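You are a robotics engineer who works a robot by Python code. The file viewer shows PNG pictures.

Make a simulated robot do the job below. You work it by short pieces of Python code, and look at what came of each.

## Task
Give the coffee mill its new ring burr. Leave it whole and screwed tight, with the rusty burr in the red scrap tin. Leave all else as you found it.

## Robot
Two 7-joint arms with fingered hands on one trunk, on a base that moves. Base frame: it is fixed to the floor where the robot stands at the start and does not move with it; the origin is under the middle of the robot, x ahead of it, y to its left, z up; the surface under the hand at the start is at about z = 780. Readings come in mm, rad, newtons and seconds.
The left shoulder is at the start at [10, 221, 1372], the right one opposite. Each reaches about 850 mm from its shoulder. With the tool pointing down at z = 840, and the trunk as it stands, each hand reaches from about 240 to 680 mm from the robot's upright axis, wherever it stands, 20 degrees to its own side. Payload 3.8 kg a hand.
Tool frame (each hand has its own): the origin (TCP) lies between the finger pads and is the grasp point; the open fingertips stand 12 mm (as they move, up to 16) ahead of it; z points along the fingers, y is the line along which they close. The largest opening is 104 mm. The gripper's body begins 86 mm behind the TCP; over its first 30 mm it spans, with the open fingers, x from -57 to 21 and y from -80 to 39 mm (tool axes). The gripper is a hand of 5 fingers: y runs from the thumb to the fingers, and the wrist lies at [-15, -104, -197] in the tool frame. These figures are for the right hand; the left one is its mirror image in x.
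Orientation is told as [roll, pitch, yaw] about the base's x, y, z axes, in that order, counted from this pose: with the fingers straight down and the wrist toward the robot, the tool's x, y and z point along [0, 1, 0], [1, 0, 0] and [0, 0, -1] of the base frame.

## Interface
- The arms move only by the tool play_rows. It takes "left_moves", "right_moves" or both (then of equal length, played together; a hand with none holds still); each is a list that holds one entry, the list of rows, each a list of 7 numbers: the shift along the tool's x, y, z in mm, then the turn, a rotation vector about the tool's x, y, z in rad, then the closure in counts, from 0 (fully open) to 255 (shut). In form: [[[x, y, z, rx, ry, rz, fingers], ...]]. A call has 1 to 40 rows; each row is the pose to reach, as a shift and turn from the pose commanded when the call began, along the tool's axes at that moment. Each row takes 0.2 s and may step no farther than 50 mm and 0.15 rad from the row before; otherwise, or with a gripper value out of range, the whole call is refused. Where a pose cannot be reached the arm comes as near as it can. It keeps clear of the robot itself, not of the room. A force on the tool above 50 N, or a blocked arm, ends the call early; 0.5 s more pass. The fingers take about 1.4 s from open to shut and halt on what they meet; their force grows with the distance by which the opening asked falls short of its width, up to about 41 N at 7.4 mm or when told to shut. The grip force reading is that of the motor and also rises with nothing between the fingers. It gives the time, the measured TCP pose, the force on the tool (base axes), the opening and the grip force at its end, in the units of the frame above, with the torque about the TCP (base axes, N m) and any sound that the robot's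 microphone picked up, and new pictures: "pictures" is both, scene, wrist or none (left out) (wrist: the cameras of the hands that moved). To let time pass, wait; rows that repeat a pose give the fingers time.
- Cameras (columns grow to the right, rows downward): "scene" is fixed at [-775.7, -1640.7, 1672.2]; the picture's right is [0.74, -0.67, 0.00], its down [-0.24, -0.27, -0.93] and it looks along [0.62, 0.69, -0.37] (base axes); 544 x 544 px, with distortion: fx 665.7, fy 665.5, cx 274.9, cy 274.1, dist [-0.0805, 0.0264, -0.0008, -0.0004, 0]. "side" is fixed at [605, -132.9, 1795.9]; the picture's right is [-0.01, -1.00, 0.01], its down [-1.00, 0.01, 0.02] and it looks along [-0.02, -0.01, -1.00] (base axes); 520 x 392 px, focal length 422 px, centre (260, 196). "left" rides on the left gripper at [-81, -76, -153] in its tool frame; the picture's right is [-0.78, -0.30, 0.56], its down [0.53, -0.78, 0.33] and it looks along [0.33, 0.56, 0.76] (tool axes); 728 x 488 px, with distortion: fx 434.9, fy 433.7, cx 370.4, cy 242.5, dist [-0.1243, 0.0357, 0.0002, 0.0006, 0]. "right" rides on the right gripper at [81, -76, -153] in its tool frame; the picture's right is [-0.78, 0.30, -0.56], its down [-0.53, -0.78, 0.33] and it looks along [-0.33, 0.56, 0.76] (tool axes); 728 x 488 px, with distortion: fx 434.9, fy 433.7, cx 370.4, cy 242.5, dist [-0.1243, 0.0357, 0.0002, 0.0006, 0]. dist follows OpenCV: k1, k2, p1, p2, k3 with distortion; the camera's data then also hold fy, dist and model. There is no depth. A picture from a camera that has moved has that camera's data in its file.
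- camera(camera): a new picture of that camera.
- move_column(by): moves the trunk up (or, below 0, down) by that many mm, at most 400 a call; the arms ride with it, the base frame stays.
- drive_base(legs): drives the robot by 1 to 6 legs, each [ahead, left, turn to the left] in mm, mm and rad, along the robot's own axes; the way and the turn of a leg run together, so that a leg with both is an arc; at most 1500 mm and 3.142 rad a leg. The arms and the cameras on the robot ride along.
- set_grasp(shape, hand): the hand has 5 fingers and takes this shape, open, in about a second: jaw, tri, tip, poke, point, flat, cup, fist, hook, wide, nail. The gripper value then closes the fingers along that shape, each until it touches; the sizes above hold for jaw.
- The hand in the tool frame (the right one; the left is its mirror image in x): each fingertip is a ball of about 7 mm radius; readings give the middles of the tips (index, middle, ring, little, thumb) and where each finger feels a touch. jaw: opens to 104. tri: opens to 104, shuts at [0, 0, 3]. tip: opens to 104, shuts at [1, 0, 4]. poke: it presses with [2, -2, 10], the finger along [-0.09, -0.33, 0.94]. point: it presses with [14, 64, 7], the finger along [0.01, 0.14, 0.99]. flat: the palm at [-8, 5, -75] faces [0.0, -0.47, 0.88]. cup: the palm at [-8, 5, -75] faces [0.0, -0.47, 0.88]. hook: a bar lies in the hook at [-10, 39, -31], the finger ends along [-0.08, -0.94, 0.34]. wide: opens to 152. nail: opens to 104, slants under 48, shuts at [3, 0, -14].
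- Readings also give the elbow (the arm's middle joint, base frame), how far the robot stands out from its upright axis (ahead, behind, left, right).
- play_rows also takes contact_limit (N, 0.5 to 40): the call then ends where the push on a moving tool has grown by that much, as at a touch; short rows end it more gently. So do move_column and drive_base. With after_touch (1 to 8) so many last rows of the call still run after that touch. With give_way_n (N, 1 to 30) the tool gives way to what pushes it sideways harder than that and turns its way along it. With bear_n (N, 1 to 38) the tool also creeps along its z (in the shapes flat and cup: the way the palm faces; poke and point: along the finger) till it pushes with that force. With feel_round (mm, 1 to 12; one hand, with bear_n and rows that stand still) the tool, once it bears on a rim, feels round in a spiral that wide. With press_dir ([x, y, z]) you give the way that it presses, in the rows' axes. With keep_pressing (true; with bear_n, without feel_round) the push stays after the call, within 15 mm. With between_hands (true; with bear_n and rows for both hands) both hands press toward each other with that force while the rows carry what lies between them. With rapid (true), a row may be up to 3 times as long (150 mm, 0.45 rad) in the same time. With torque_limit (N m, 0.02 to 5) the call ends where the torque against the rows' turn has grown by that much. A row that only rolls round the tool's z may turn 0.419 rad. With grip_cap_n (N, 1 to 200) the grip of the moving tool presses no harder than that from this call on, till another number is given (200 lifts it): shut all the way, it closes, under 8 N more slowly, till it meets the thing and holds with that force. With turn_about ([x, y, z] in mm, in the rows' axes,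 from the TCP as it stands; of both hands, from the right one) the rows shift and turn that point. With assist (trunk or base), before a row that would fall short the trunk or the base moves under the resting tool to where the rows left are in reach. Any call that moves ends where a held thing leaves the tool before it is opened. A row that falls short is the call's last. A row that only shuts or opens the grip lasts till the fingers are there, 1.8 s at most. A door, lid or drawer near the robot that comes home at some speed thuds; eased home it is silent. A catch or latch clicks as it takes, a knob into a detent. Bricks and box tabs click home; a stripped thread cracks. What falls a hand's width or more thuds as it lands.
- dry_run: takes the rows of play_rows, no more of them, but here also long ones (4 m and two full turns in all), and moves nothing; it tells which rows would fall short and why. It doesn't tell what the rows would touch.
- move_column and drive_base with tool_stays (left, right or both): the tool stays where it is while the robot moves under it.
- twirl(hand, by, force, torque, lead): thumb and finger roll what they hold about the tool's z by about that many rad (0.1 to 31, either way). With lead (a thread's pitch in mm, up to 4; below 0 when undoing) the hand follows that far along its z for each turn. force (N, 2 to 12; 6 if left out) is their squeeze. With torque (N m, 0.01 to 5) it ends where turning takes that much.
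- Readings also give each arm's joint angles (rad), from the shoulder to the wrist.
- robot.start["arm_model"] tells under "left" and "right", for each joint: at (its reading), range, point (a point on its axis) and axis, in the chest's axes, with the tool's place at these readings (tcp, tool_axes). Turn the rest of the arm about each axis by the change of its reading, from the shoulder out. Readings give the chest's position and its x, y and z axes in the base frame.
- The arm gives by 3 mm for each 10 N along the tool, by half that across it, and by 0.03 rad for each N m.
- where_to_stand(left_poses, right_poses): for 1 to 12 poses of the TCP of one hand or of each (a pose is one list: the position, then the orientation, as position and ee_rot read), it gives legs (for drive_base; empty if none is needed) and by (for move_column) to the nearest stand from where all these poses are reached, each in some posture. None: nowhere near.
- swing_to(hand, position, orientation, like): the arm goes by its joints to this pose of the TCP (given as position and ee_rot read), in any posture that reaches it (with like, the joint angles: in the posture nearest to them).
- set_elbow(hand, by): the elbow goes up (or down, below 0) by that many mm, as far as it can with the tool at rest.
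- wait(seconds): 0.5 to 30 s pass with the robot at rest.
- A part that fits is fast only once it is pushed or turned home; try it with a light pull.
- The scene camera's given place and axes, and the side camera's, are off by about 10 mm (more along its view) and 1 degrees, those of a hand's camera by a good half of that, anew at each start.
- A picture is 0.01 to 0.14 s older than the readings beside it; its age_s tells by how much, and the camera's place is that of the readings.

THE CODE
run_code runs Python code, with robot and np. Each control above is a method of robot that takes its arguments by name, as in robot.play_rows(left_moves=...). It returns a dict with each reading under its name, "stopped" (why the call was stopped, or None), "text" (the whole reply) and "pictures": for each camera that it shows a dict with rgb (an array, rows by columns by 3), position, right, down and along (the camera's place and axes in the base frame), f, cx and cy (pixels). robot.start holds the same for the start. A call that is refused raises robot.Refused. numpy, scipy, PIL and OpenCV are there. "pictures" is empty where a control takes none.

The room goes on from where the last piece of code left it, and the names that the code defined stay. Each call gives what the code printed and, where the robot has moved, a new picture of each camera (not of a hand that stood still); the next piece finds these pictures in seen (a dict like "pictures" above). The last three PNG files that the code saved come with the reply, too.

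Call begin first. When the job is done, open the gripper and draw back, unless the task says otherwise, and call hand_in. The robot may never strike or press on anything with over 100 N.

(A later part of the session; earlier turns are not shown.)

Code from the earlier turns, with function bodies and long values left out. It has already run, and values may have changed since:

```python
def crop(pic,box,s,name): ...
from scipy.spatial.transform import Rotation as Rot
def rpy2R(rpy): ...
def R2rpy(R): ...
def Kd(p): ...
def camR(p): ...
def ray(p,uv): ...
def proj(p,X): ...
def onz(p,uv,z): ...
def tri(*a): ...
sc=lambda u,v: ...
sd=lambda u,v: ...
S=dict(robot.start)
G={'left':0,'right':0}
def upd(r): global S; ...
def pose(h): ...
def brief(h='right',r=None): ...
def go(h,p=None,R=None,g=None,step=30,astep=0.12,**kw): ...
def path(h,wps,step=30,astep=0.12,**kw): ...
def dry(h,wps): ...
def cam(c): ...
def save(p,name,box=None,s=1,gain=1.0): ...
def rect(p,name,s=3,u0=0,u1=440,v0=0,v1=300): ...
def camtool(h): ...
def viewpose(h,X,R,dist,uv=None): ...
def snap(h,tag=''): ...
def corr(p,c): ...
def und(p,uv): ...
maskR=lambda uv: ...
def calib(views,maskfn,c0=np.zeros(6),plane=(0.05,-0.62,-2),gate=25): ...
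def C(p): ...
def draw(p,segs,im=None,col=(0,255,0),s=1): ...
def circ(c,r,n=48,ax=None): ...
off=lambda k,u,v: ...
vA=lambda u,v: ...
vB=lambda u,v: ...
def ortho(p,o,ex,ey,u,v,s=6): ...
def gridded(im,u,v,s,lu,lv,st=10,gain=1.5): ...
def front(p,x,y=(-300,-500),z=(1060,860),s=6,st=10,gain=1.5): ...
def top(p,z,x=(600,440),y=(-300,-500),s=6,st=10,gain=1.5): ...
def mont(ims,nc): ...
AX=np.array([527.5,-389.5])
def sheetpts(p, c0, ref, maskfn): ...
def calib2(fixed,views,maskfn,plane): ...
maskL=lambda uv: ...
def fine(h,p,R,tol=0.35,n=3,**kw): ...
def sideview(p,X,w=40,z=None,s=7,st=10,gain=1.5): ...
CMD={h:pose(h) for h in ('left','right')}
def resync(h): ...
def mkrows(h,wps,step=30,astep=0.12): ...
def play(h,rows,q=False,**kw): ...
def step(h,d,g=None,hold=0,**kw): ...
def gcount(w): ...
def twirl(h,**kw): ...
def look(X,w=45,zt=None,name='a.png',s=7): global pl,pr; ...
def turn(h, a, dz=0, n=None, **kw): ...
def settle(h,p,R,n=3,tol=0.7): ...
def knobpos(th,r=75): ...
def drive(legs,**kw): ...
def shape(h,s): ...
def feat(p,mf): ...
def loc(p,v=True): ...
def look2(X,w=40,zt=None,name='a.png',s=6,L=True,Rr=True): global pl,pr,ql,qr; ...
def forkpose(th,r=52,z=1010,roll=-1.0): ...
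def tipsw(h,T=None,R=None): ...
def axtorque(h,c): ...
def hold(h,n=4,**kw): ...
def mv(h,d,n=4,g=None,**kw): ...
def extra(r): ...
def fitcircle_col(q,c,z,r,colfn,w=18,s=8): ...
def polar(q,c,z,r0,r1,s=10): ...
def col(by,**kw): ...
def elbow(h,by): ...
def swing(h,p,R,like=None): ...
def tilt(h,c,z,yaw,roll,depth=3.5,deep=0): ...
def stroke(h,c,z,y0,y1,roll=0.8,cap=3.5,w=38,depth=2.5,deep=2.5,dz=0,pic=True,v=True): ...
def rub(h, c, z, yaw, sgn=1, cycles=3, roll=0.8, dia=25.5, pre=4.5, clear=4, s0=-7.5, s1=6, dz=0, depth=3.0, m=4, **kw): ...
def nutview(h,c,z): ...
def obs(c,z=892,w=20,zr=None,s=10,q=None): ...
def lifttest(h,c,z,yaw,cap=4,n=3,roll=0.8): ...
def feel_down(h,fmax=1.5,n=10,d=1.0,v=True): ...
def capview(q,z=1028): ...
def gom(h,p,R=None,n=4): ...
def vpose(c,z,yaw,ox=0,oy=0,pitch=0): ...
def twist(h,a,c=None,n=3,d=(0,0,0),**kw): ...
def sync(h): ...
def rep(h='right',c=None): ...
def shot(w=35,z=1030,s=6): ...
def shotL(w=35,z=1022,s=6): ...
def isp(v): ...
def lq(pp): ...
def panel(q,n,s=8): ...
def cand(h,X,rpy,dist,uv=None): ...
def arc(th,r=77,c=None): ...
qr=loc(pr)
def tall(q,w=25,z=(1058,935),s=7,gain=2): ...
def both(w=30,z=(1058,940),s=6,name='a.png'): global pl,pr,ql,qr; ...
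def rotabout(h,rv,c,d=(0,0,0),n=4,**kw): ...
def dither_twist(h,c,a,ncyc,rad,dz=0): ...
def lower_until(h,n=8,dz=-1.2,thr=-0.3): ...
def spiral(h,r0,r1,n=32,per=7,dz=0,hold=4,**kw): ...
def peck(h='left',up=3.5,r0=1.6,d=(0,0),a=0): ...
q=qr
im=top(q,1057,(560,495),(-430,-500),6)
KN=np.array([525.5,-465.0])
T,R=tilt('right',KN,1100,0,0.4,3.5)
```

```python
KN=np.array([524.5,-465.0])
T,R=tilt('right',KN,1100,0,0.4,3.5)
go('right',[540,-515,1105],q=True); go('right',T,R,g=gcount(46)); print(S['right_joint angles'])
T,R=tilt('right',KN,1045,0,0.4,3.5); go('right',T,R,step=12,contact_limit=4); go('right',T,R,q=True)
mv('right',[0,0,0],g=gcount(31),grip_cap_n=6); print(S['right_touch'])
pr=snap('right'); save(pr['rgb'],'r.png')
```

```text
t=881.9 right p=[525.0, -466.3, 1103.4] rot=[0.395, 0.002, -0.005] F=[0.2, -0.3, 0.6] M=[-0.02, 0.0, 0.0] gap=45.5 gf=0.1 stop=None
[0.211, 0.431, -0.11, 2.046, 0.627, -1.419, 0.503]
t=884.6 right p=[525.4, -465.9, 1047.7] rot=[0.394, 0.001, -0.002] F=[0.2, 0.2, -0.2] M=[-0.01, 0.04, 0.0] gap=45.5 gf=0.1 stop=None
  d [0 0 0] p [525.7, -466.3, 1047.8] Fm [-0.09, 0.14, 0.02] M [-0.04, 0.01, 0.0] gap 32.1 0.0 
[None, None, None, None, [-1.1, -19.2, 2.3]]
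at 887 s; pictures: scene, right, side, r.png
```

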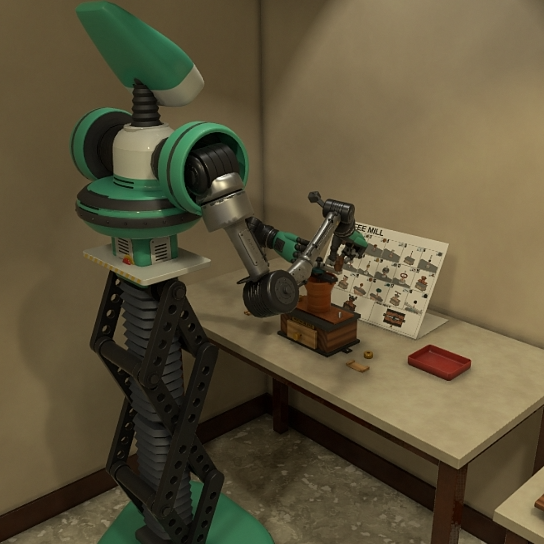

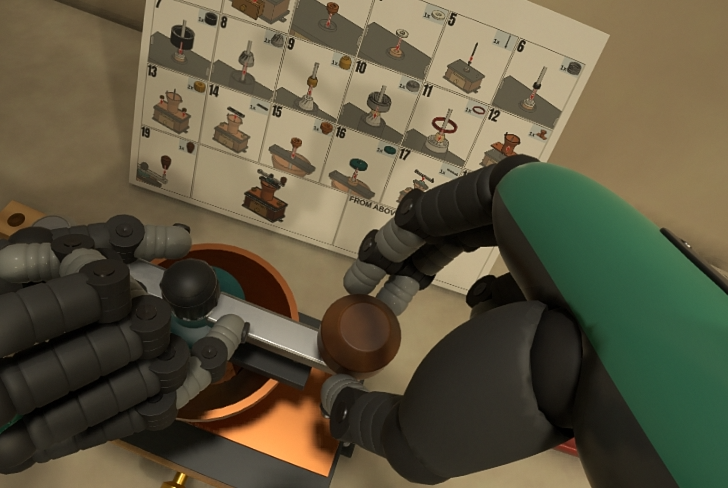

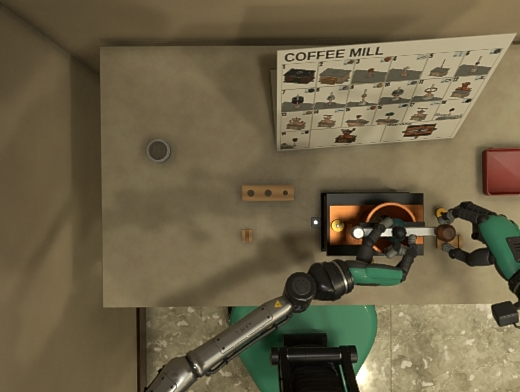

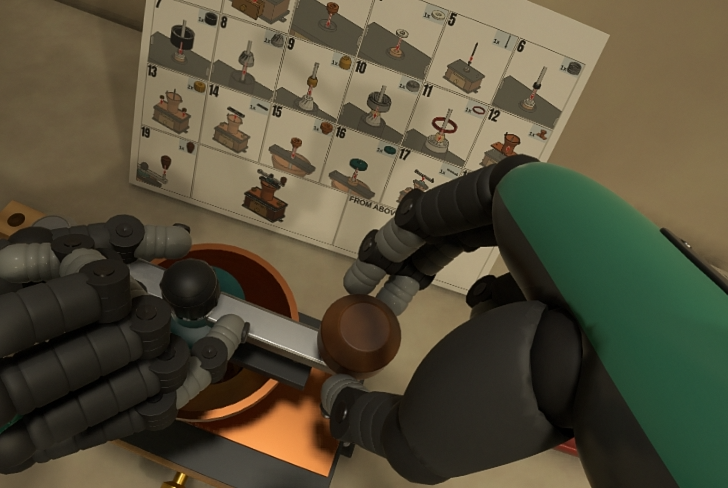

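```python
NC=np.array([526.8,-389.0])
T,R=tilt('left',NC,1024.5,-1.95,-1.25,3.5); go('left',T,R,q=True); go('left',T,R,q=True); brief('left'); print(T)
def topv(c=AX,z=1024,w=32,s=7):
    p=snap('right'); q=loc(p,False); return top(q,z,(c[0]+w,c[0]-w),(c[1]+w,c[1]-w),s,10,2.0)
ims=[topv()]
for cap in (3.5,5,6.5):
    r=mv('left',[0,0,0],g=255,grip_cap_n=cap); print('   ',r.get('left_touch'),r['left_fingertips'][0],r['left_fingertips'][4])
    ims.append(topv())
    t=r.get('left_touch')
    if S['left_finger_gap']<8 or (t and any(a is not None and a[2]<-2 for a in t)): break
ims.append(shotL(32,1024,7)); save(mont(ims,3),'a.png')
```

```text
t=887.8 left p=[522.5, -387.4, 1025.2] rot=[1.243, 0.005, -1.945] F=[0.7, -0.1, -1.1] M=[-0.02, 0.01, 0.0] gap=37.7 gf=0.1 stop=None
[ 523.71 -387.77 1025.6 ]
  d [0 0 0] p [522.5, -387.5, 1025.1] Fm [-0.09, -0.27, 0.14] M [-0.01, 0.01, -0.01] gap 21.2 3.3 
    [[-0.5, 13.2, 3.4], None, None, None, [-0.6, -10.7, 2.9]] [-0.5, 17.7, 4.1] [0.1, -17.9, 2.9]
  d [0 0 0] p [522.6, -387.5, 1025.0] Fm [0.28, -0.27, 0.38] M [-0.03, 0.01, 0.0] gap 22.1 5.2 
    [[-1.0, 12.6, 4.1], None, None, None, [0.6, -10.5, 3.6]] [-0.5, 17.3, 3.8] [0.0, -17.2, 2.6]
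  d [0 0 0] p [522.5, -387.5, 1025.0] Fm [-0.07, -0.18, 0.37] M [-0.02, -0.01, 0.0] gap 20.8 6.7 
    [[-0.2, 13.7, 3.4], None, None, None, [-0.2, -11.2, 3.0]] [-0.4, 18.7, 4.0] [0.0, -17.2, 2.6]
left n 1600 E [1.93 0.71 0.71] rot [-3.42  0.33  1.23] tcp [ 520.57 -388.21 1024.29]
at 891 s; pictures: scene, left, side, a.png
```

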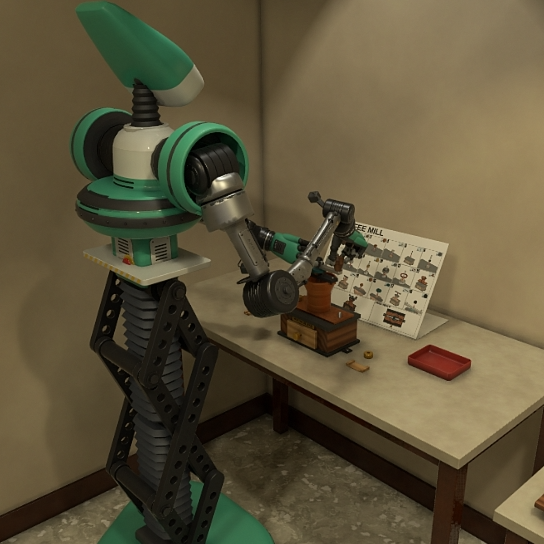

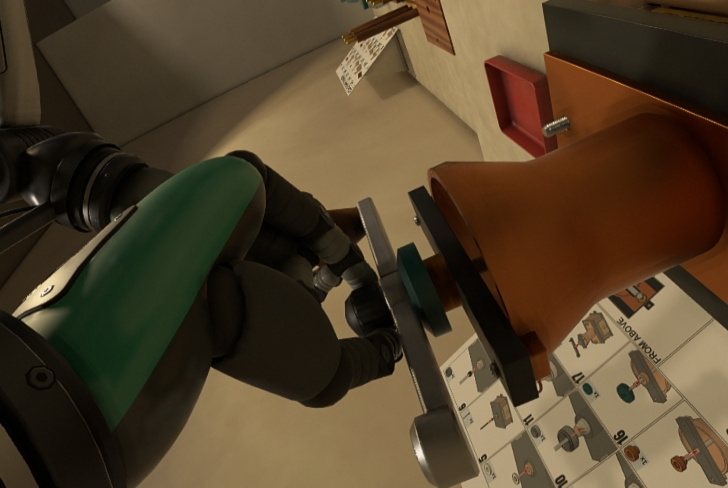

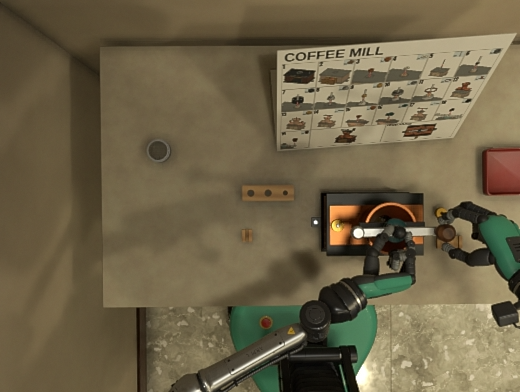

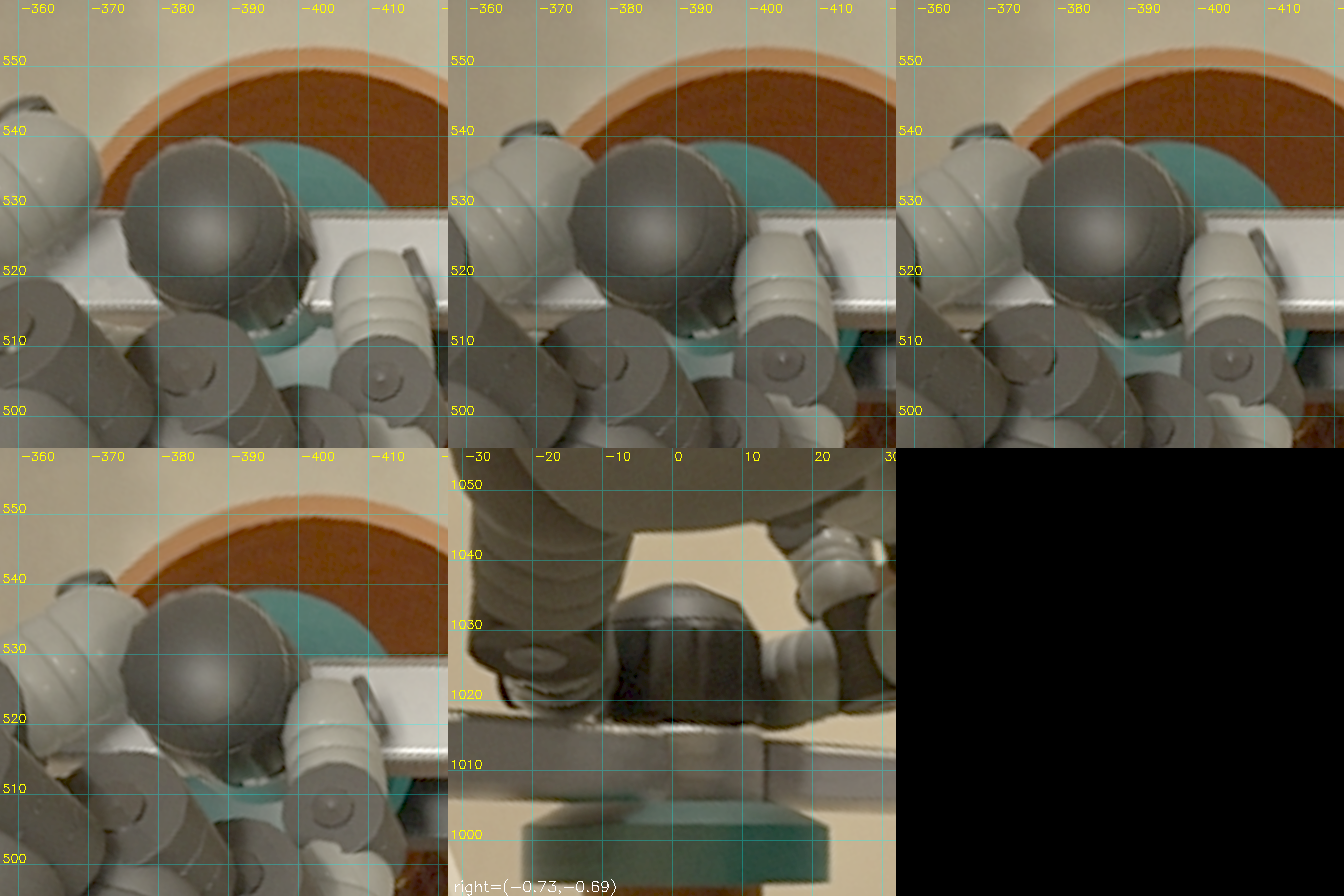

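```python
def tw(h,a,c,d=(0,0,0),n=5,**kw):
    p,R=CMD[h]; Q=Rot.from_rotvec([0,0,a]).as_matrix(); c=np.array([c[0],c[1],p[2]])
    rows=mkrows(h,[(c+Q@(p-c)+np.array(d),Q@R)],astep=0.149)
    r=play(h,rows+[rows[-1]]*(n-1),q=True,**kw); o='left' if h=='right' else 'right'
    t=r.get(h+'_touch'); 
    print('yaw %.2f'%S[h+'_ee_rot'][2],'z',S[h+'_position'][2],'tz %.3f'%axtorque(h,c),'Fm',r.get(h+'_mean force'),'oth',r.get(o+'_mean force'),'gap',S[h+'_finger_gap'],S[h+'_grip_force'],t and [t[0],t[4]],r['stopped'] or '')
    return r
NCC=[525.8,-388.7]
ims=[]
for i in range(6):
    r=tw('left',0.1,NCC)
    if i%2: ims.append(topv())
    t=r.get('left_touch')
    if S['left_finger_gap']<9 or r['stopped']: break
save(mont(ims+[shotL(32,1024,7)],2),'a.png')
```

```text
yaw -1.85 z 1025.0 tz -0.000 Fm [0.89, -0.13, 0.14] oth [-0.05, 0.08, 0.42] gap 20.3 6.0 [[-0.1, 12.8, 4.2], [0.2, -11.2, 3.2]] 
yaw -1.75 z 1025.3 tz 0.019 Fm [0.53, -0.14, -0.07] oth [0.01, 0.0, 0.0] gap 20.4 7.0 [[0.7, 12.5, 4.1], [-0.4, -11.1, 2.9]] 
yaw -1.65 z 1025.8 tz -0.009 Fm [0.91, -0.45, 0.09] oth [-0.01, 0.07, -0.27] gap 21.7 6.4 [[0.1, 12.0, 3.2], [0.3, -12.4, 2.3]] 
yaw -1.55 z 1026.4 tz -0.020 Fm [0.28, -0.39, 0.14] oth [0.25, -0.32, -0.17] gap 21.7 6.3 [[0.0, 12.3, 3.2], [0.6, -12.1, 3.2]] 
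yaw -1.45 z 1026.4 tz -0.042 Fm [0.36, 0.17, -0.11] oth [0.58, 0.06, -0.47] gap 21.6 6.4 [[0.3, 12.1, 3.5], [-0.5, -11.4, 2.9]] 
yaw -1.34 z 1025.0 tz -0.031 Fm [0.45, -0.19, -0.06] oth [0.09, -0.05, -0.1] gap 21.6 6.0 [[0.2, 11.9, 4.0], [0.8, -12.0, 3.1]] 
left n 1385 E [-0.07  2.16  0.79] rot [-2.74 -1.21 -0.96] tcp [ 522.17 -391.46 1024.21]
at 899 s; pictures: scene, left, side, a.png
```

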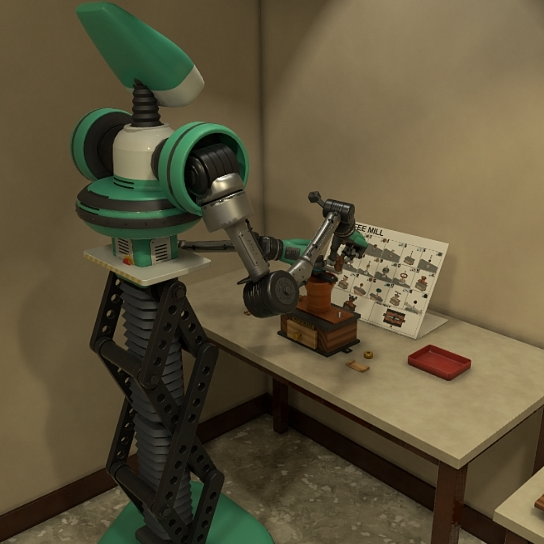

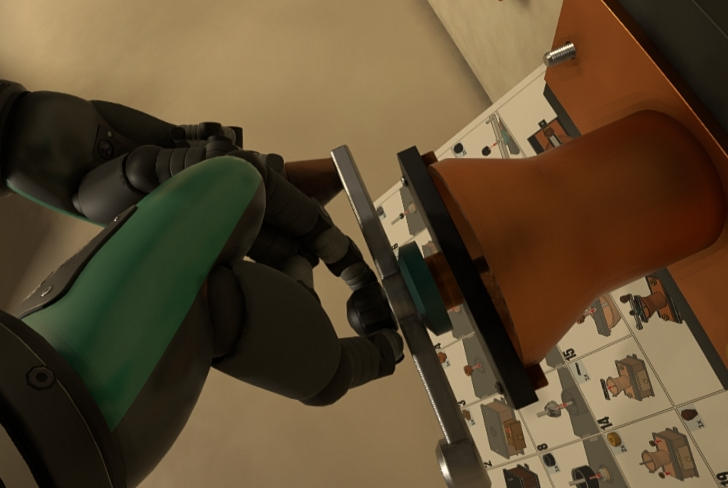

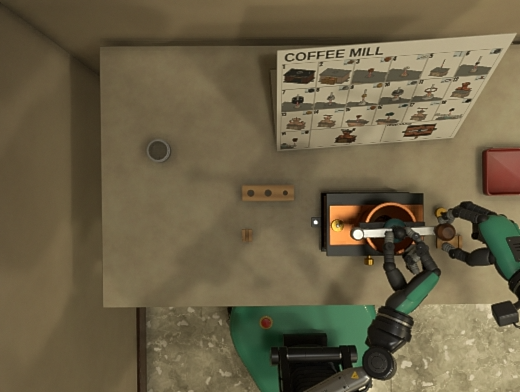

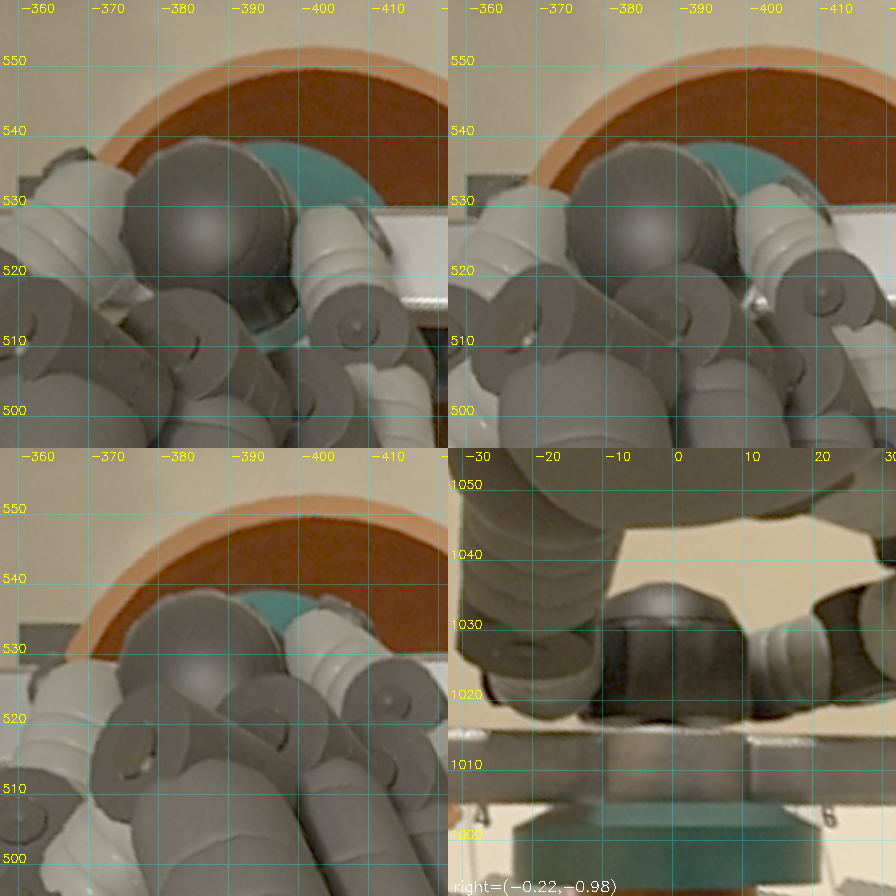

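```python
NC=np.array([526.3,-388.8])
def sstroke(h,c,z,y0,y1,roll,cap=5,w=35,dz=0,depth=3.5,last=3):
    go_=gcount(w)
    if abs(G[h]-go_)>1: play(h,[[0,0,0,0,0,0,go_]],q=True)
    for k in range(3):
        ycur=R2rpy(CMD[h][1])[2]; m=max(1,int(np.ceil(abs(y0-ycur)/0.14)))
        r=path(h,[tilt(h,c,z,y,roll,depth) for y in np.linspace(ycur,y0,m+1)[1:]],astep=0.149,q=True)
        if not r['stopped']: break
    r=play(h,[[0,0,0,0,0,0,255]],q=True,grip_cap_n=cap); g0=S[h+'_finger_gap']; t0=r.get(h+'_touch')
    n=max(1,int(np.ceil(abs(y1-y0)/0.14)))
    rows=mkrows(h,[tilt(h,c,z+dz*i/n,y0+(y1-y0)*i/n,roll,depth) for i in range(1,n+1)],astep=0.149)
    r=play(h,rows+[rows[-1]]*last,q=True); Fm=r.get(h+'_mean force',S[h+'_ft_force']); tq=axtorque(h,c); t1=r.get(h+'_touch')
    o='left' if h=='right' else 'right'; f=lambda t: t and [a and (a[0],a[2]) for a in (t[0],t[4])]
    print('t',S['time_s'],'z',S[h+'_position'][2],'gap',g0,S[h+'_finger_gap'],'Fm',Fm,'tz %.3f'%tq,'oth',r.get(o+'_mean force'),f(t0),f(t1),r['stopped'] or '')
    return S[h+'_finger_gap']>10 and np.linalg.norm(Fm)<6 and not r['stopped']
ims=[shotL(22,1024,9)]
for i in range(6):
    if not sstroke('left',NC,1024.3+0.15*i,-2.3,-1.33,-1.25): break
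ims.append(shotL(22,1024,9)); save(mont(ims,2),'a.png')
```

```text
left n 1374 E [-0.04  2.13  0.83] rot [-2.73 -1.35 -1.06] tcp [ 522.14 -391.43 1024.17]
t 906.5 z 1025.0 gap 22.1 21.4 Fm [-0.08, -1.02, 0.46] tz -0.038 oth [0.22, -0.02, -0.28] [(-0.2, 3.3), (-0.4, 2.0)] [(-0.3, 2.4), (0.4, 2.3)] 
t 913.4 z 1026.2 gap 21.3 23.5 Fm [0.46, -0.59, 0.23] tz -0.010 oth [0.5, -0.1, -0.07] [(0.1, 4.8), (0.3, 5.1)] [(-0.6, 3.3), (-0.5, 2.9)] 
t 921.0 z 1024.8 gap 24.6 23.6 Fm [0.21, 0.27, 0.68] tz 0.009 oth [0.44, 0.04, -0.08] [(-0.5, 3.2), (0.2, 2.4)] [(0.2, 3.7), (0.1, 1.4)] 
t 928.9 z 1026.8 gap 23.3 22.6 Fm [-0.39, -0.69, -0.03] tz 0.000 oth [0.38, -0.33, 0.12] [(0.0, 4.8), (0.7, 4.0)] [(0.6, 4.8), (1.5, 3.9)] 
t 936.2 z 1025.4 gap 18.3 19.2 Fm [0.49, -0.66, 0.32] tz -0.022 oth [0.23, 0.19, -0.04] [(0.5, 4.4), (0.0, 2.6)] [(-0.5, 4.3), (-1.2, 2.1)] 
t 943.3 z 1026.3 gap 20.9 19.2 Fm [-0.08, -2.0, 0.43] tz -0.042 oth [0.64, 0.64, 0.16] [(-0.3, 3.9), (-0.5, 2.7)] [(-0.3, 5.0), (1.0, 4.9)] 
left n 1310 E [0.61 0.94 0.76] rot [-0.68 -0.02 -0.18] tcp [ 522.49 -391.34 1025.54]
at 943 s; pictures: scene, side, a.png
```

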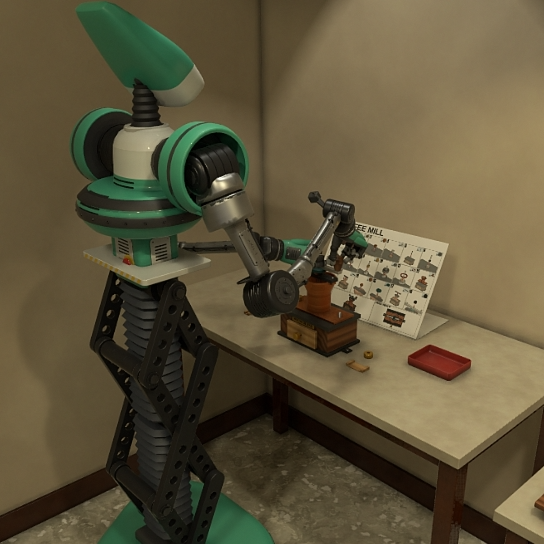

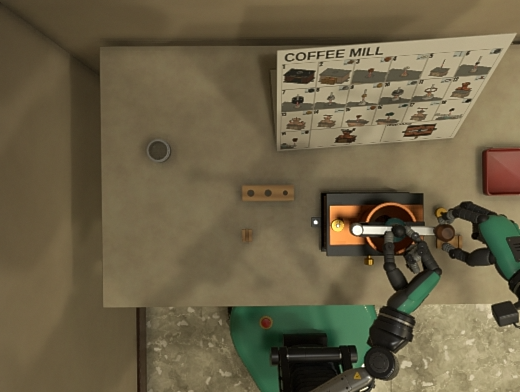

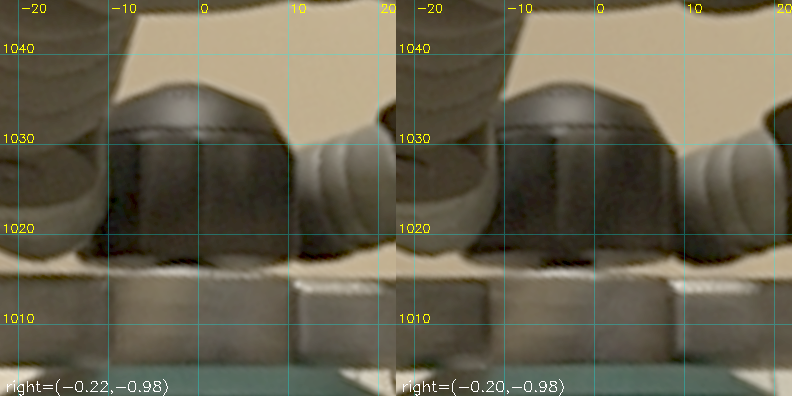

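```python
play('left',[[0,0,0,0,0,0,gcount(35)]],q=True)
path('left',[tilt('left',NC,1024.3,y,-1.25) for y in np.linspace(-1.4,-2.1,6)],astep=0.149,q=True); go('left',*tilt('left',NC,1024.3,-2.1,-1.25),q=True)
mv('left',[0,0,0],g=255,grip_cap_n=5); mv('left',[0,0,3]); mv('left',[0,0,2.5])
def handview(h='left',w=15,z=(14,-16),s=14,gain=3):
    p=snap(h); q=C(p); c=p['tp']+3.5*p['tR'][:,2]; d=c-q['position']; d[2]=0; d/=np.linalg.norm(d); ex=np.array([d[1],-d[0],0])
    im=ortho(q,c,ex,[0,0,-1],(-w,w),(-z[0],-z[1]),s); return np.clip(im*float(gain),0,255).astype(np.uint8)
ims=[handview()]
for i in range(7):
    r=tw('left',0.1,NC,n=4); ims.append(handview())
    if S['left_finger_gap']<9 or r['stopped']: break
save(mont(ims,4),'a.png')
```

```text
d [0 0 0] p [522.7, -386.4, 1024.8] Fm [-0.13, 0.04, 0.36] M [0.02, 0.0, -0.03] gap 15.6 5.2 
  d [0 0 3] p [523.4, -386.5, 1027.2] Fm [-0.16, -0.18, -2.92] M [0.02, 0.02, -0.01] gap 16.4 5.2 
  d [0.  0.  2.5] p [523.8, -387.3, 1029.3] Fm [-0.33, -0.3, -4.05] M [-0.02, -0.01, -0.02] gap 16.6 5.0 
yaw -2.00 z 1029.8 tz -0.040 Fm [-0.06, -0.4, -3.39] oth [0.52, 0.33, 0.17] gap 16.4 5.1 [[-0.1, 9.8, 5.1], [-0.4, -14.1, 3.3]] 
yaw -1.90 z 1029.8 tz -0.024 Fm [0.51, -0.97, -2.8] oth [-0.02, -0.21, -0.14] gap 16.4 5.4 [[0.0, 10.2, 5.5], [-0.4, -13.8, 2.3]] 
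yaw -1.80 z 1030.0 tz -0.008 Fm [0.1, -0.48, -3.03] oth [-0.16, -0.01, 0.14] gap 16.4 5.0 [[-0.1, 10.1, 5.2], [0.1, -14.3, 2.6]] 
yaw -1.70 z 1030.5 tz -0.008 Fm [0.42, -0.9, -3.0] oth [0.6, 0.23, -0.19] gap 16.4 4.9 [[0.0, 9.1, 4.6], [-0.7, -13.9, 3.0]] 
yaw -1.60 z 1030.6 tz -0.005 Fm [0.88, -0.43, -2.25] oth [-0.07, 0.41, 0.08] gap 16.4 4.9 [[0.5, 10.6, 5.2], [0.5, -14.2, 3.5]] 
yaw -1.50 z 1030.8 tz -0.035 Fm [0.24, -1.51, -2.76] oth [0.28, -0.03, 0.06] gap 16.4 4.4 [[0.6, 10.4, 4.9], [0.0, -14.1, 2.8]] 
yaw -1.40 z 1030.7 tz 0.005 Fm [0.04, -0.49, -2.61] oth [0.56, 0.09, -0.11] gap 15.9 5.5 [[-0.5, 10.9, 5.4], [0.1, -14.6, 3.1]]
at 957 s; pictures: scene, left, side, a.png
```

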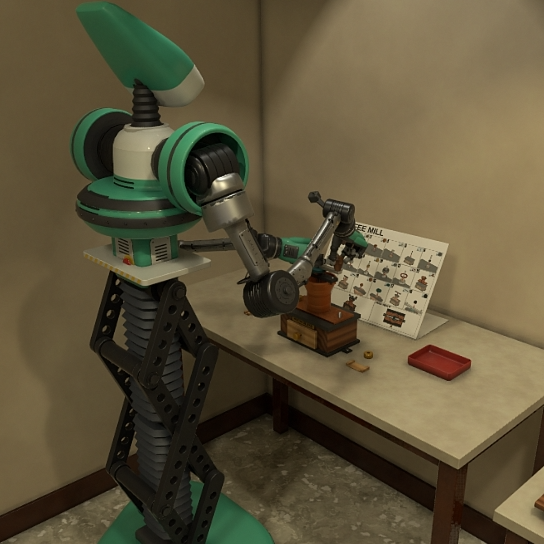

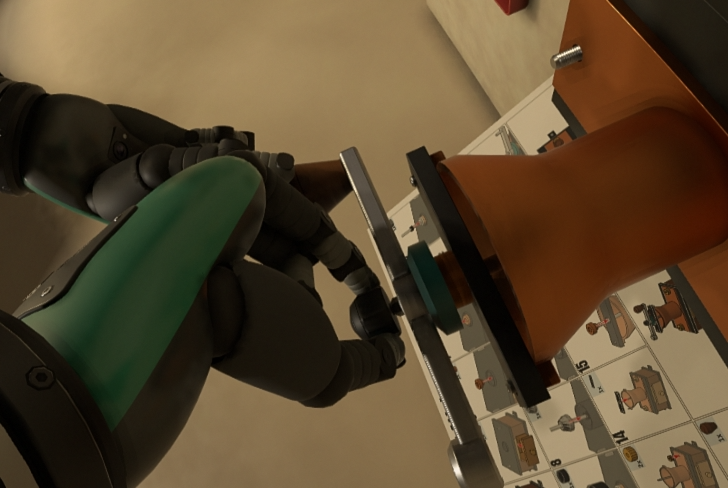

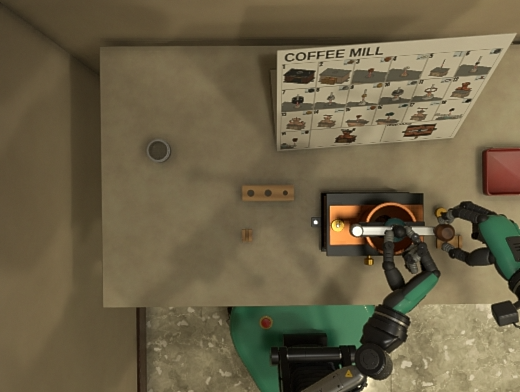

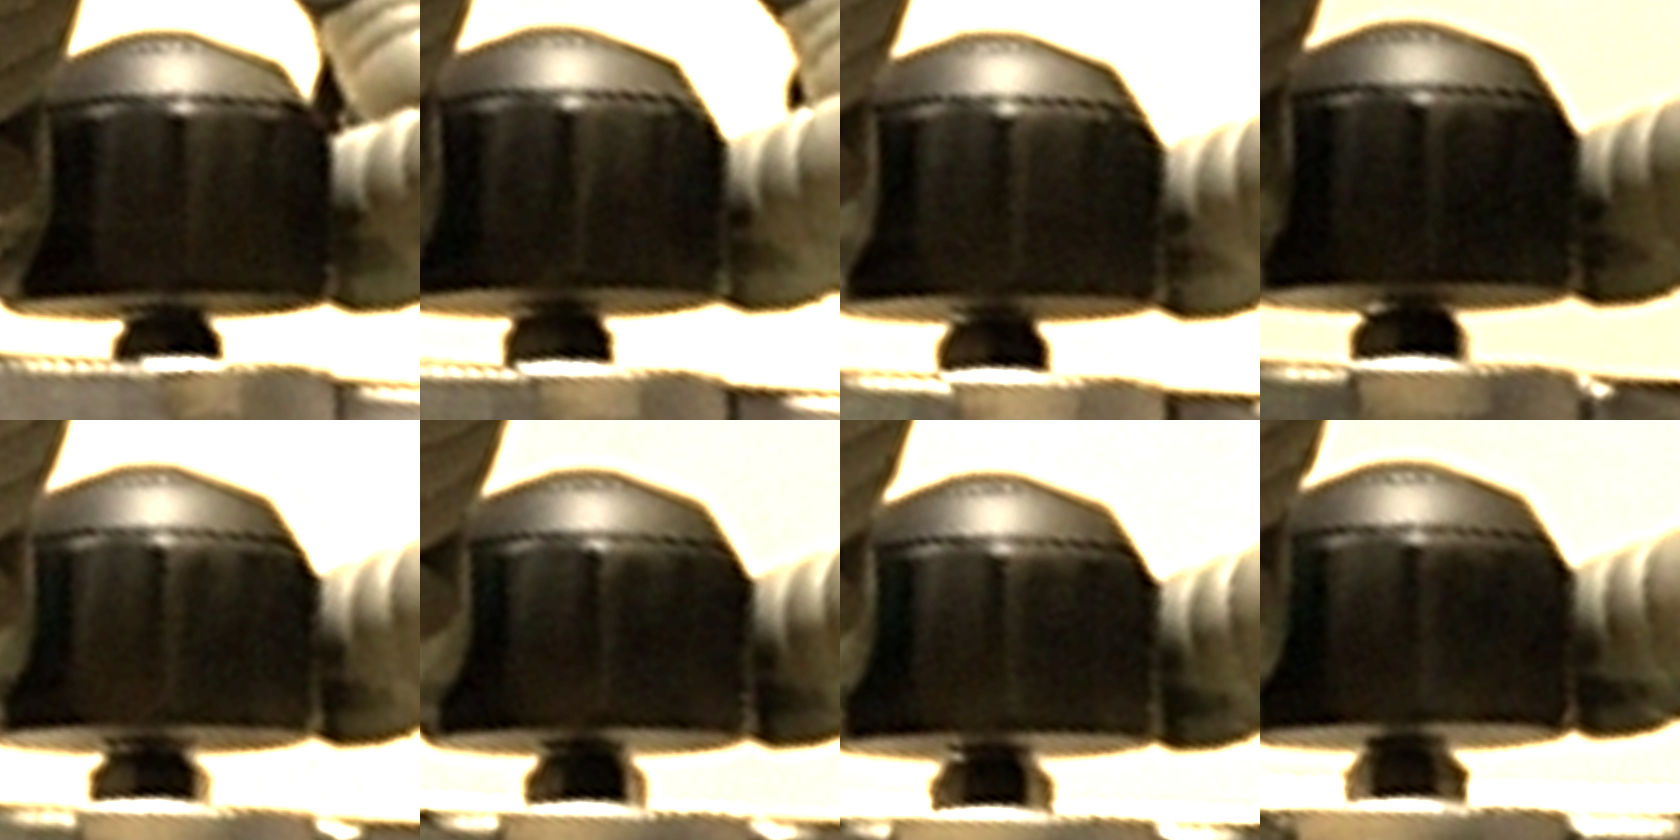

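```python
mv('left',[0,0,-2.5]); lower_until('left',4)
ims=[shotL(22,1024,9)]
for i in range(7):
    if not sstroke('left',NC,1024.8+0.2*i,-2.3,-1.33,-1.25,cap=4.5): break
ims.append(shotL(22,1024,9)); save(mont(ims,2),'a.png')
```

```text
d [ 0.   0.  -2.5] p [523.0, -389.2, 1029.2] Fm [0.33, -1.23, 0.12] M [-0.04, 0.0, -0.03] gap 15.9 5.2 
  d [ 0.   0.  -1.2] p [523.4, -390.3, 1028.1] Fm [-0.11, -0.08, 2.97] M [-0.02, 0.02, -0.05] gap 14.3 5.0 
left n 1198 E [0.58 1.25 0.76] rot [-1.32 -0.18  1.07] tcp [ 522.82 -391.55 1027.34]
t 965.8 z 1025.9 gap 18.7 19.2 Fm [1.93, -1.39, 0.72] tz -0.048 oth [0.37, -0.03, -0.38] [(-0.3, 3.2), (-0.4, 3.5)] [(-1.0, 3.8), (-0.3, 3.4)] 
t 973.0 z 1026.1 gap 19.0 17.4 Fm [0.47, -0.69, 0.64] tz 0.012 oth [0.72, 0.59, 0.16] [(-0.3, 3.9), (-0.3, 3.5)] [(-0.7, 5.6), (0.2, 2.8)] 
t 981.2 z 1026.3 gap 15.5 14.7 Fm [0.96, -1.23, 0.03] tz -0.019 oth [0.3, 0.05, 0.09] [(-1.4, 4.1), (-0.7, 3.1)] [(0.8, 4.1), (1.1, 4.7)] 
t 988.6 z 1026.9 gap 16.0 16.0 Fm [1.33, -2.36, 0.5] tz -0.012 oth [0.28, 0.09, 0.16] [(0.3, 4.9), (0.5, 3.4)] [(-0.6, 5.1), (0.0, 3.0)] 
t 995.8 z 1027.2 gap 18.6 19.9 Fm [0.39, -0.85, 0.45] tz -0.027 oth [0.33, 0.21, -0.03] [(0.2, 5.0), (-0.1, 2.4)] [(0.1, 4.8), (0.3, 1.9)] 
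t 1002.9 z 1026.2 gap 19.5 20.7 Fm [1.02, -0.83, 0.78] tz -0.035 oth [0.48, 0.21, 0.14] [(0.2, 5.1), (-0.2, 2.4)] [(0.5, 3.3), (0.0, 2.9)] 
t 1010.0 z 1027.0 gap 18.9 18.4 Fm [1.39, -1.17, 1.25] tz -0.022 oth [0.36, 0.36, 0.03] [(0.6, 3.9), (-0.5, 3.0)] [(0.2, 5.0), (-0.1, 1.8)] 
left n 1336 E [0.53 1.63 0.02] rot [-1.06 -1.08 -0.62] tcp [ 522.57 -391.63 1026.98]
at 1010 s; pictures: scene, left, side, a.png
```

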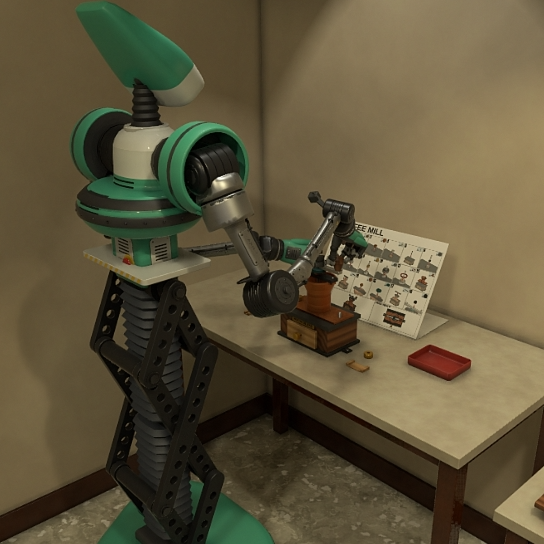

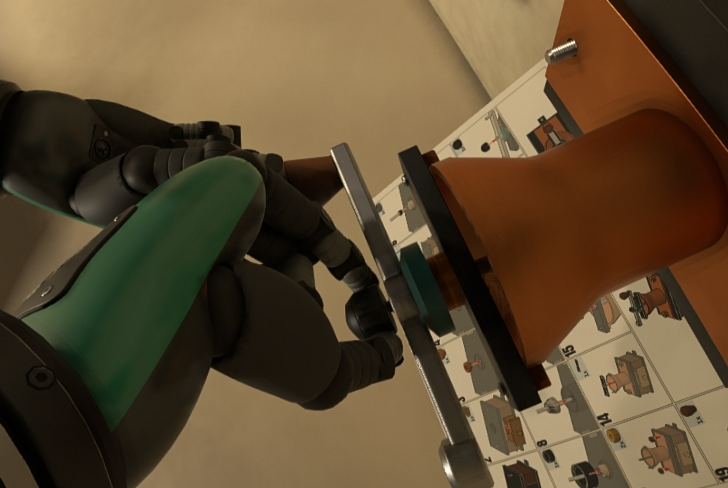

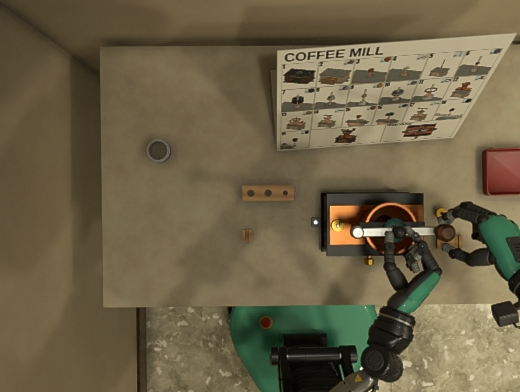

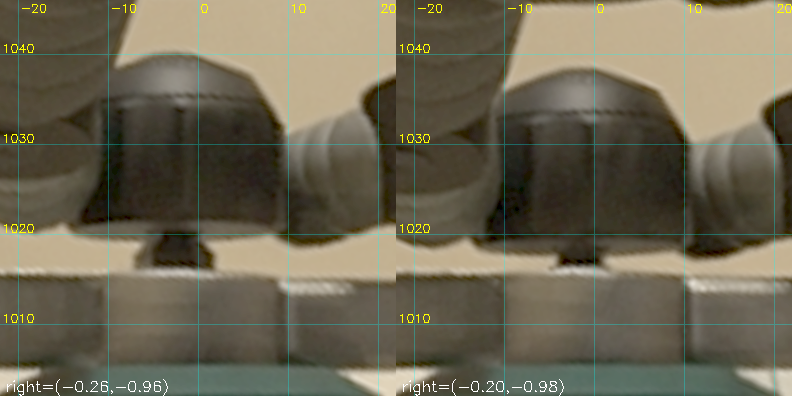

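```python
ims=[]
for i in range(4):
    ok=sstroke('left',NC,1026.2+0.2*i,-2.3,-1.33,-1.25,cap=4)
    if not ok: break
ims.append(shotL(22,1024,9))
if ok:
    tw('left',-0.12,NC,n=1)
    mv('left',[0,0,1.5]); r=mv('left',[0,0,1.5]); ims.append(shotL(22,1024,9))
save(mont(ims,2),'a.png')
```

```text
t 1017.2 z 1027.2 gap 24.0 20.8 Fm [1.01, -1.19, -0.1] tz -0.013 oth [0.33, -0.06, 0.16] [(-0.7, 4.7), (0.0, 2.2)] [(-1.4, 3.8), (-0.2, 2.8)] 
t 1025.0 z 1026.6 gap 20.1 19.6 Fm [1.22, -1.07, 0.62] tz 0.004 oth [0.21, 0.04, 0.07] [(-0.8, 4.4), (-0.2, 3.5)] [(-0.6, 4.6), (0.1, 1.4)] 
t 1032.4 z 1027.5 gap 22.9 19.2 Fm [0.61, -0.47, 0.16] tz -0.044 oth [0.32, 0.13, -0.15] [(0.7, 4.3), (0.6, 2.8)] [(-0.3, 3.1), (0.1, 3.3)] 
t 1039.4 z 1027.7 gap 22.1 17.6 Fm [0.83, -0.03, 1.13] tz 0.003 oth [0.31, -0.21, -0.28] [(-1.2, 4.8), (0.3, 2.9)] [(-0.1, 5.0), (-0.3, 3.2)] 
left n 1306 E [0.44 0.18 1.32] rot [-0.73  0.34 -0.08] tcp [ 522.96 -390.38 1026.38]
yaw -1.45 z 1028.1 tz -0.033 Fm None oth None gap 17.6 3.6 [[0.4, 11.2, 5.1], [-0.3, -12.2, 3.3]] 
  d [0.  0.  1.5] p [522.5, -389.7, 1029.1] Fm [-0.13, 0.08, -1.74] M [0.03, -0.02, -0.03] gap 17.6 4.1 
  d [0.  0.  1.5] p [523.1, -388.1, 1029.6] Fm [-0.13, 0.13, -2.42] M [0.0, 0.04, 0.03] gap 19.2 4.3 
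left n 1171 E [ 0.99 -0.46  1.08] rot [-1.76 -0.46  0.99] tcp [ 522.11 -387.64 1028.52]
at 1042 s; pictures: scene, left, side, a.png
```

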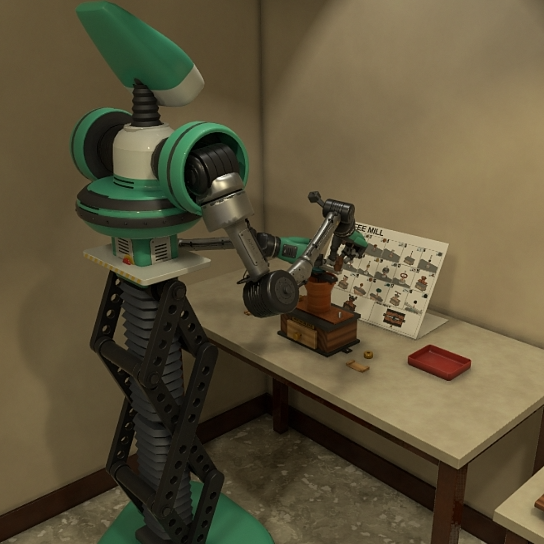

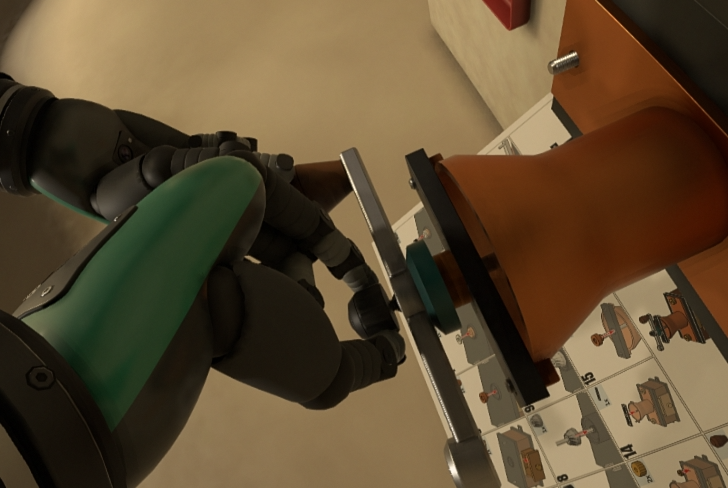

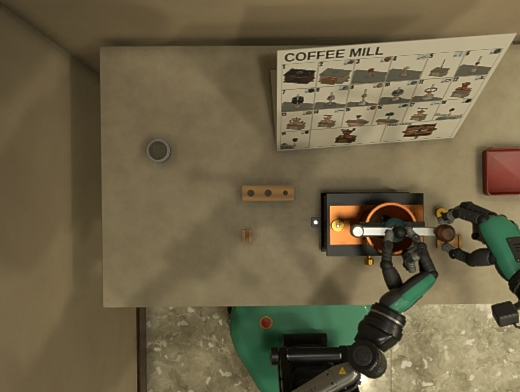

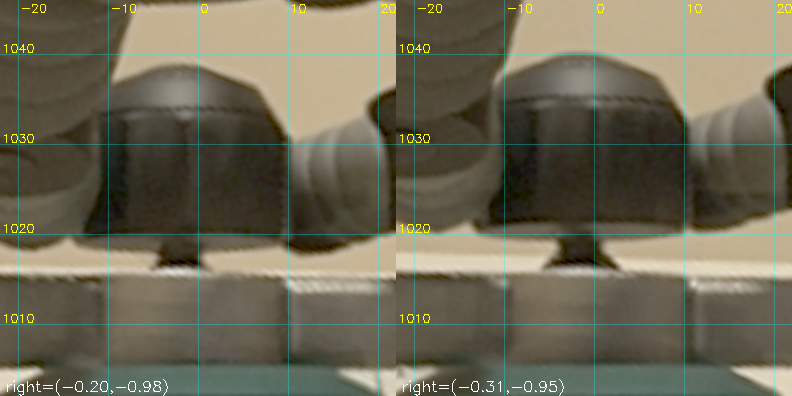

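```python
def freetest(h,c,back=-0.12):
    tw(h,back,c,n=1); step(h,[0,0,1.5],q=True); r=mv(h,[0,0,1.5]); f=r[h+'_mean force'][2]
    return f>-1.1
def lowerback(h): mv(h,[0,0,-3],n=2)
lowerback('left'); z=1026.8; free=False
for k in range(3):
    for i in range(3):
        ok=sstroke('left',NC,z,-2.3,-1.33,-1.25,cap=4); z+=0.15
        if not ok: break
    if not ok: break
    free=freetest('left',NC)
    if free: break
    lowerback('left')
print(free,z); save(shotL(22,1024,12),'a.png')
```

```text
d [ 0  0 -3] p [522.9, -389.7, 1028.1] Fm None M [-0.01, 0.0, 0.03] gap 19.1 4.1 
t 1049.6 z 1028.8 gap 20.8 20.0 Fm [1.03, -0.51, 0.04] tz -0.069 oth [-0.06, -0.05, -0.13] [(0.1, 3.9), (-0.4, 2.9)] [(-1.5, 2.8), (0.0, 4.6)] 
t 1056.5 z 1027.6 gap 22.1 21.0 Fm [0.5, -0.49, -0.16] tz 0.023 oth [-0.23, 0.0, -0.2] [(-1.3, 4.8), (-0.2, 3.0)] [(-1.0, 4.2), (-0.4, 2.9)] 
t 1064.4 z 1027.0 gap 19.9 18.6 Fm [1.09, -0.78, 0.48] tz -0.011 oth [0.63, 0.3, -0.24] [(0.1, 3.8), (-0.1, 2.2)] [(0.3, 3.6), (-0.3, 2.9)] 
yaw -1.45 z 1027.5 tz 0.004 Fm None oth None gap 18.6 4.0 [[0.5, 11.0, 3.5], [0.4, -13.4, 2.5]] 
  d [0.  0.  1.5] p [522.1, -389.6, 1031.4] Fm [0.32, -0.26, -0.12] M [-0.04, -0.01, 0.04] gap 18.6 3.6 
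True 1027.2500000000002
left n 1149 E [ 0.77  0.52 -0.85] rot [-1.2  -1.17 -0.59] tcp [ 521.33 -390.12 1032.25]
at 1067 s; pictures: scene, side, a.png
```

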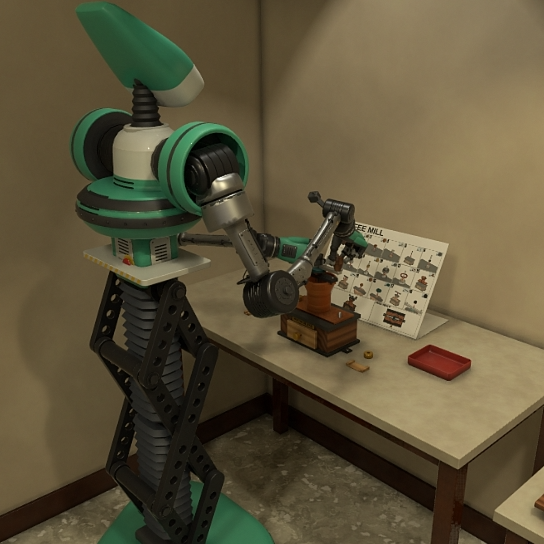

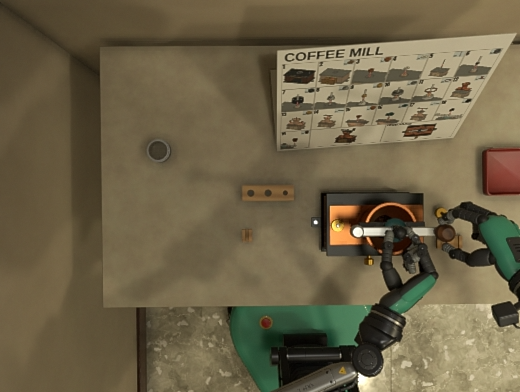

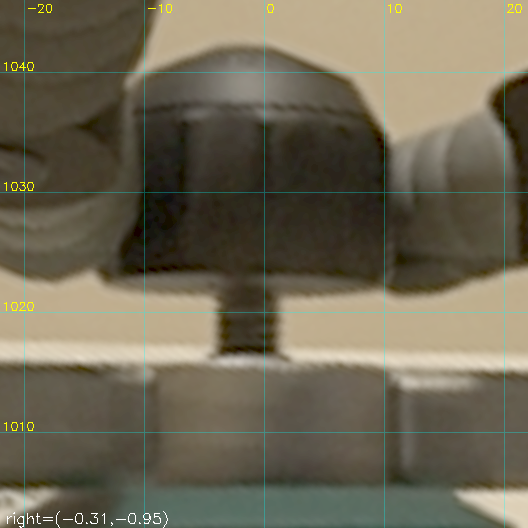

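```python
for i in range(4):
    r=mv('left',[0,0,3.5],n=3)
    if r['left_mean force'][2]<-1.5: break
save(shotL(25,1028,12),'a.png')
CAPGRIP=dict(p=pose('left')[0].copy(),R=pose('left')[1].copy())
for c,yaw in (((400,-215),-1.45),((400,-215),-1.8),((420,-150),-1.6),((410,-60),-1.6)):
    T,R=tilt('left',c,789,yaw,-1.25)
    print(c,yaw); r=robot.where_to_stand(left_poses=[[*map(float,T),*map(float,R2rpy(R))]]); print(r['text'][:300])
```

```text
d [0.  0.  3.5] p [522.4, -389.3, 1034.8] Fm [0.44, -0.68, -0.34] M [-0.03, 0.01, 0.03] gap 18.6 4.0 
  d [0.  0.  3.5] p [521.4, -389.5, 1038.4] Fm [0.0, -0.13, -0.12] M [-0.02, -0.03, 0.0] gap 18.6 4.3 
  d [0.  0.  3.5] p [522.4, -388.8, 1041.3] Fm [0.04, 0.0, 0.45] M [-0.06, 0.0, 0.02] gap 18.6 3.7 
  d [0.  0.  3.5] p [523.4, -388.0, 1044.2] Fm [-0.15, 0.03, -0.2] M [0.0, 0.01, -0.04] gap 18.6 3.6 
left n 1372 E [ 2.18 -0.58  0.6 ] rot [-0.74 -0.21  0.78] tcp [ 521.22 -387.42 1043.6 ]
(400, -215) -1.45
legs: []
by: -100.0
(400, -215) -1.8
legs: []
by: -100.0
(420, -150) -1.6
legs: []
by: -100.0
(410, -60) -1.6
legs: []
by: -100.0
at 1069 s; pictures: scene, left, side, a.png
```

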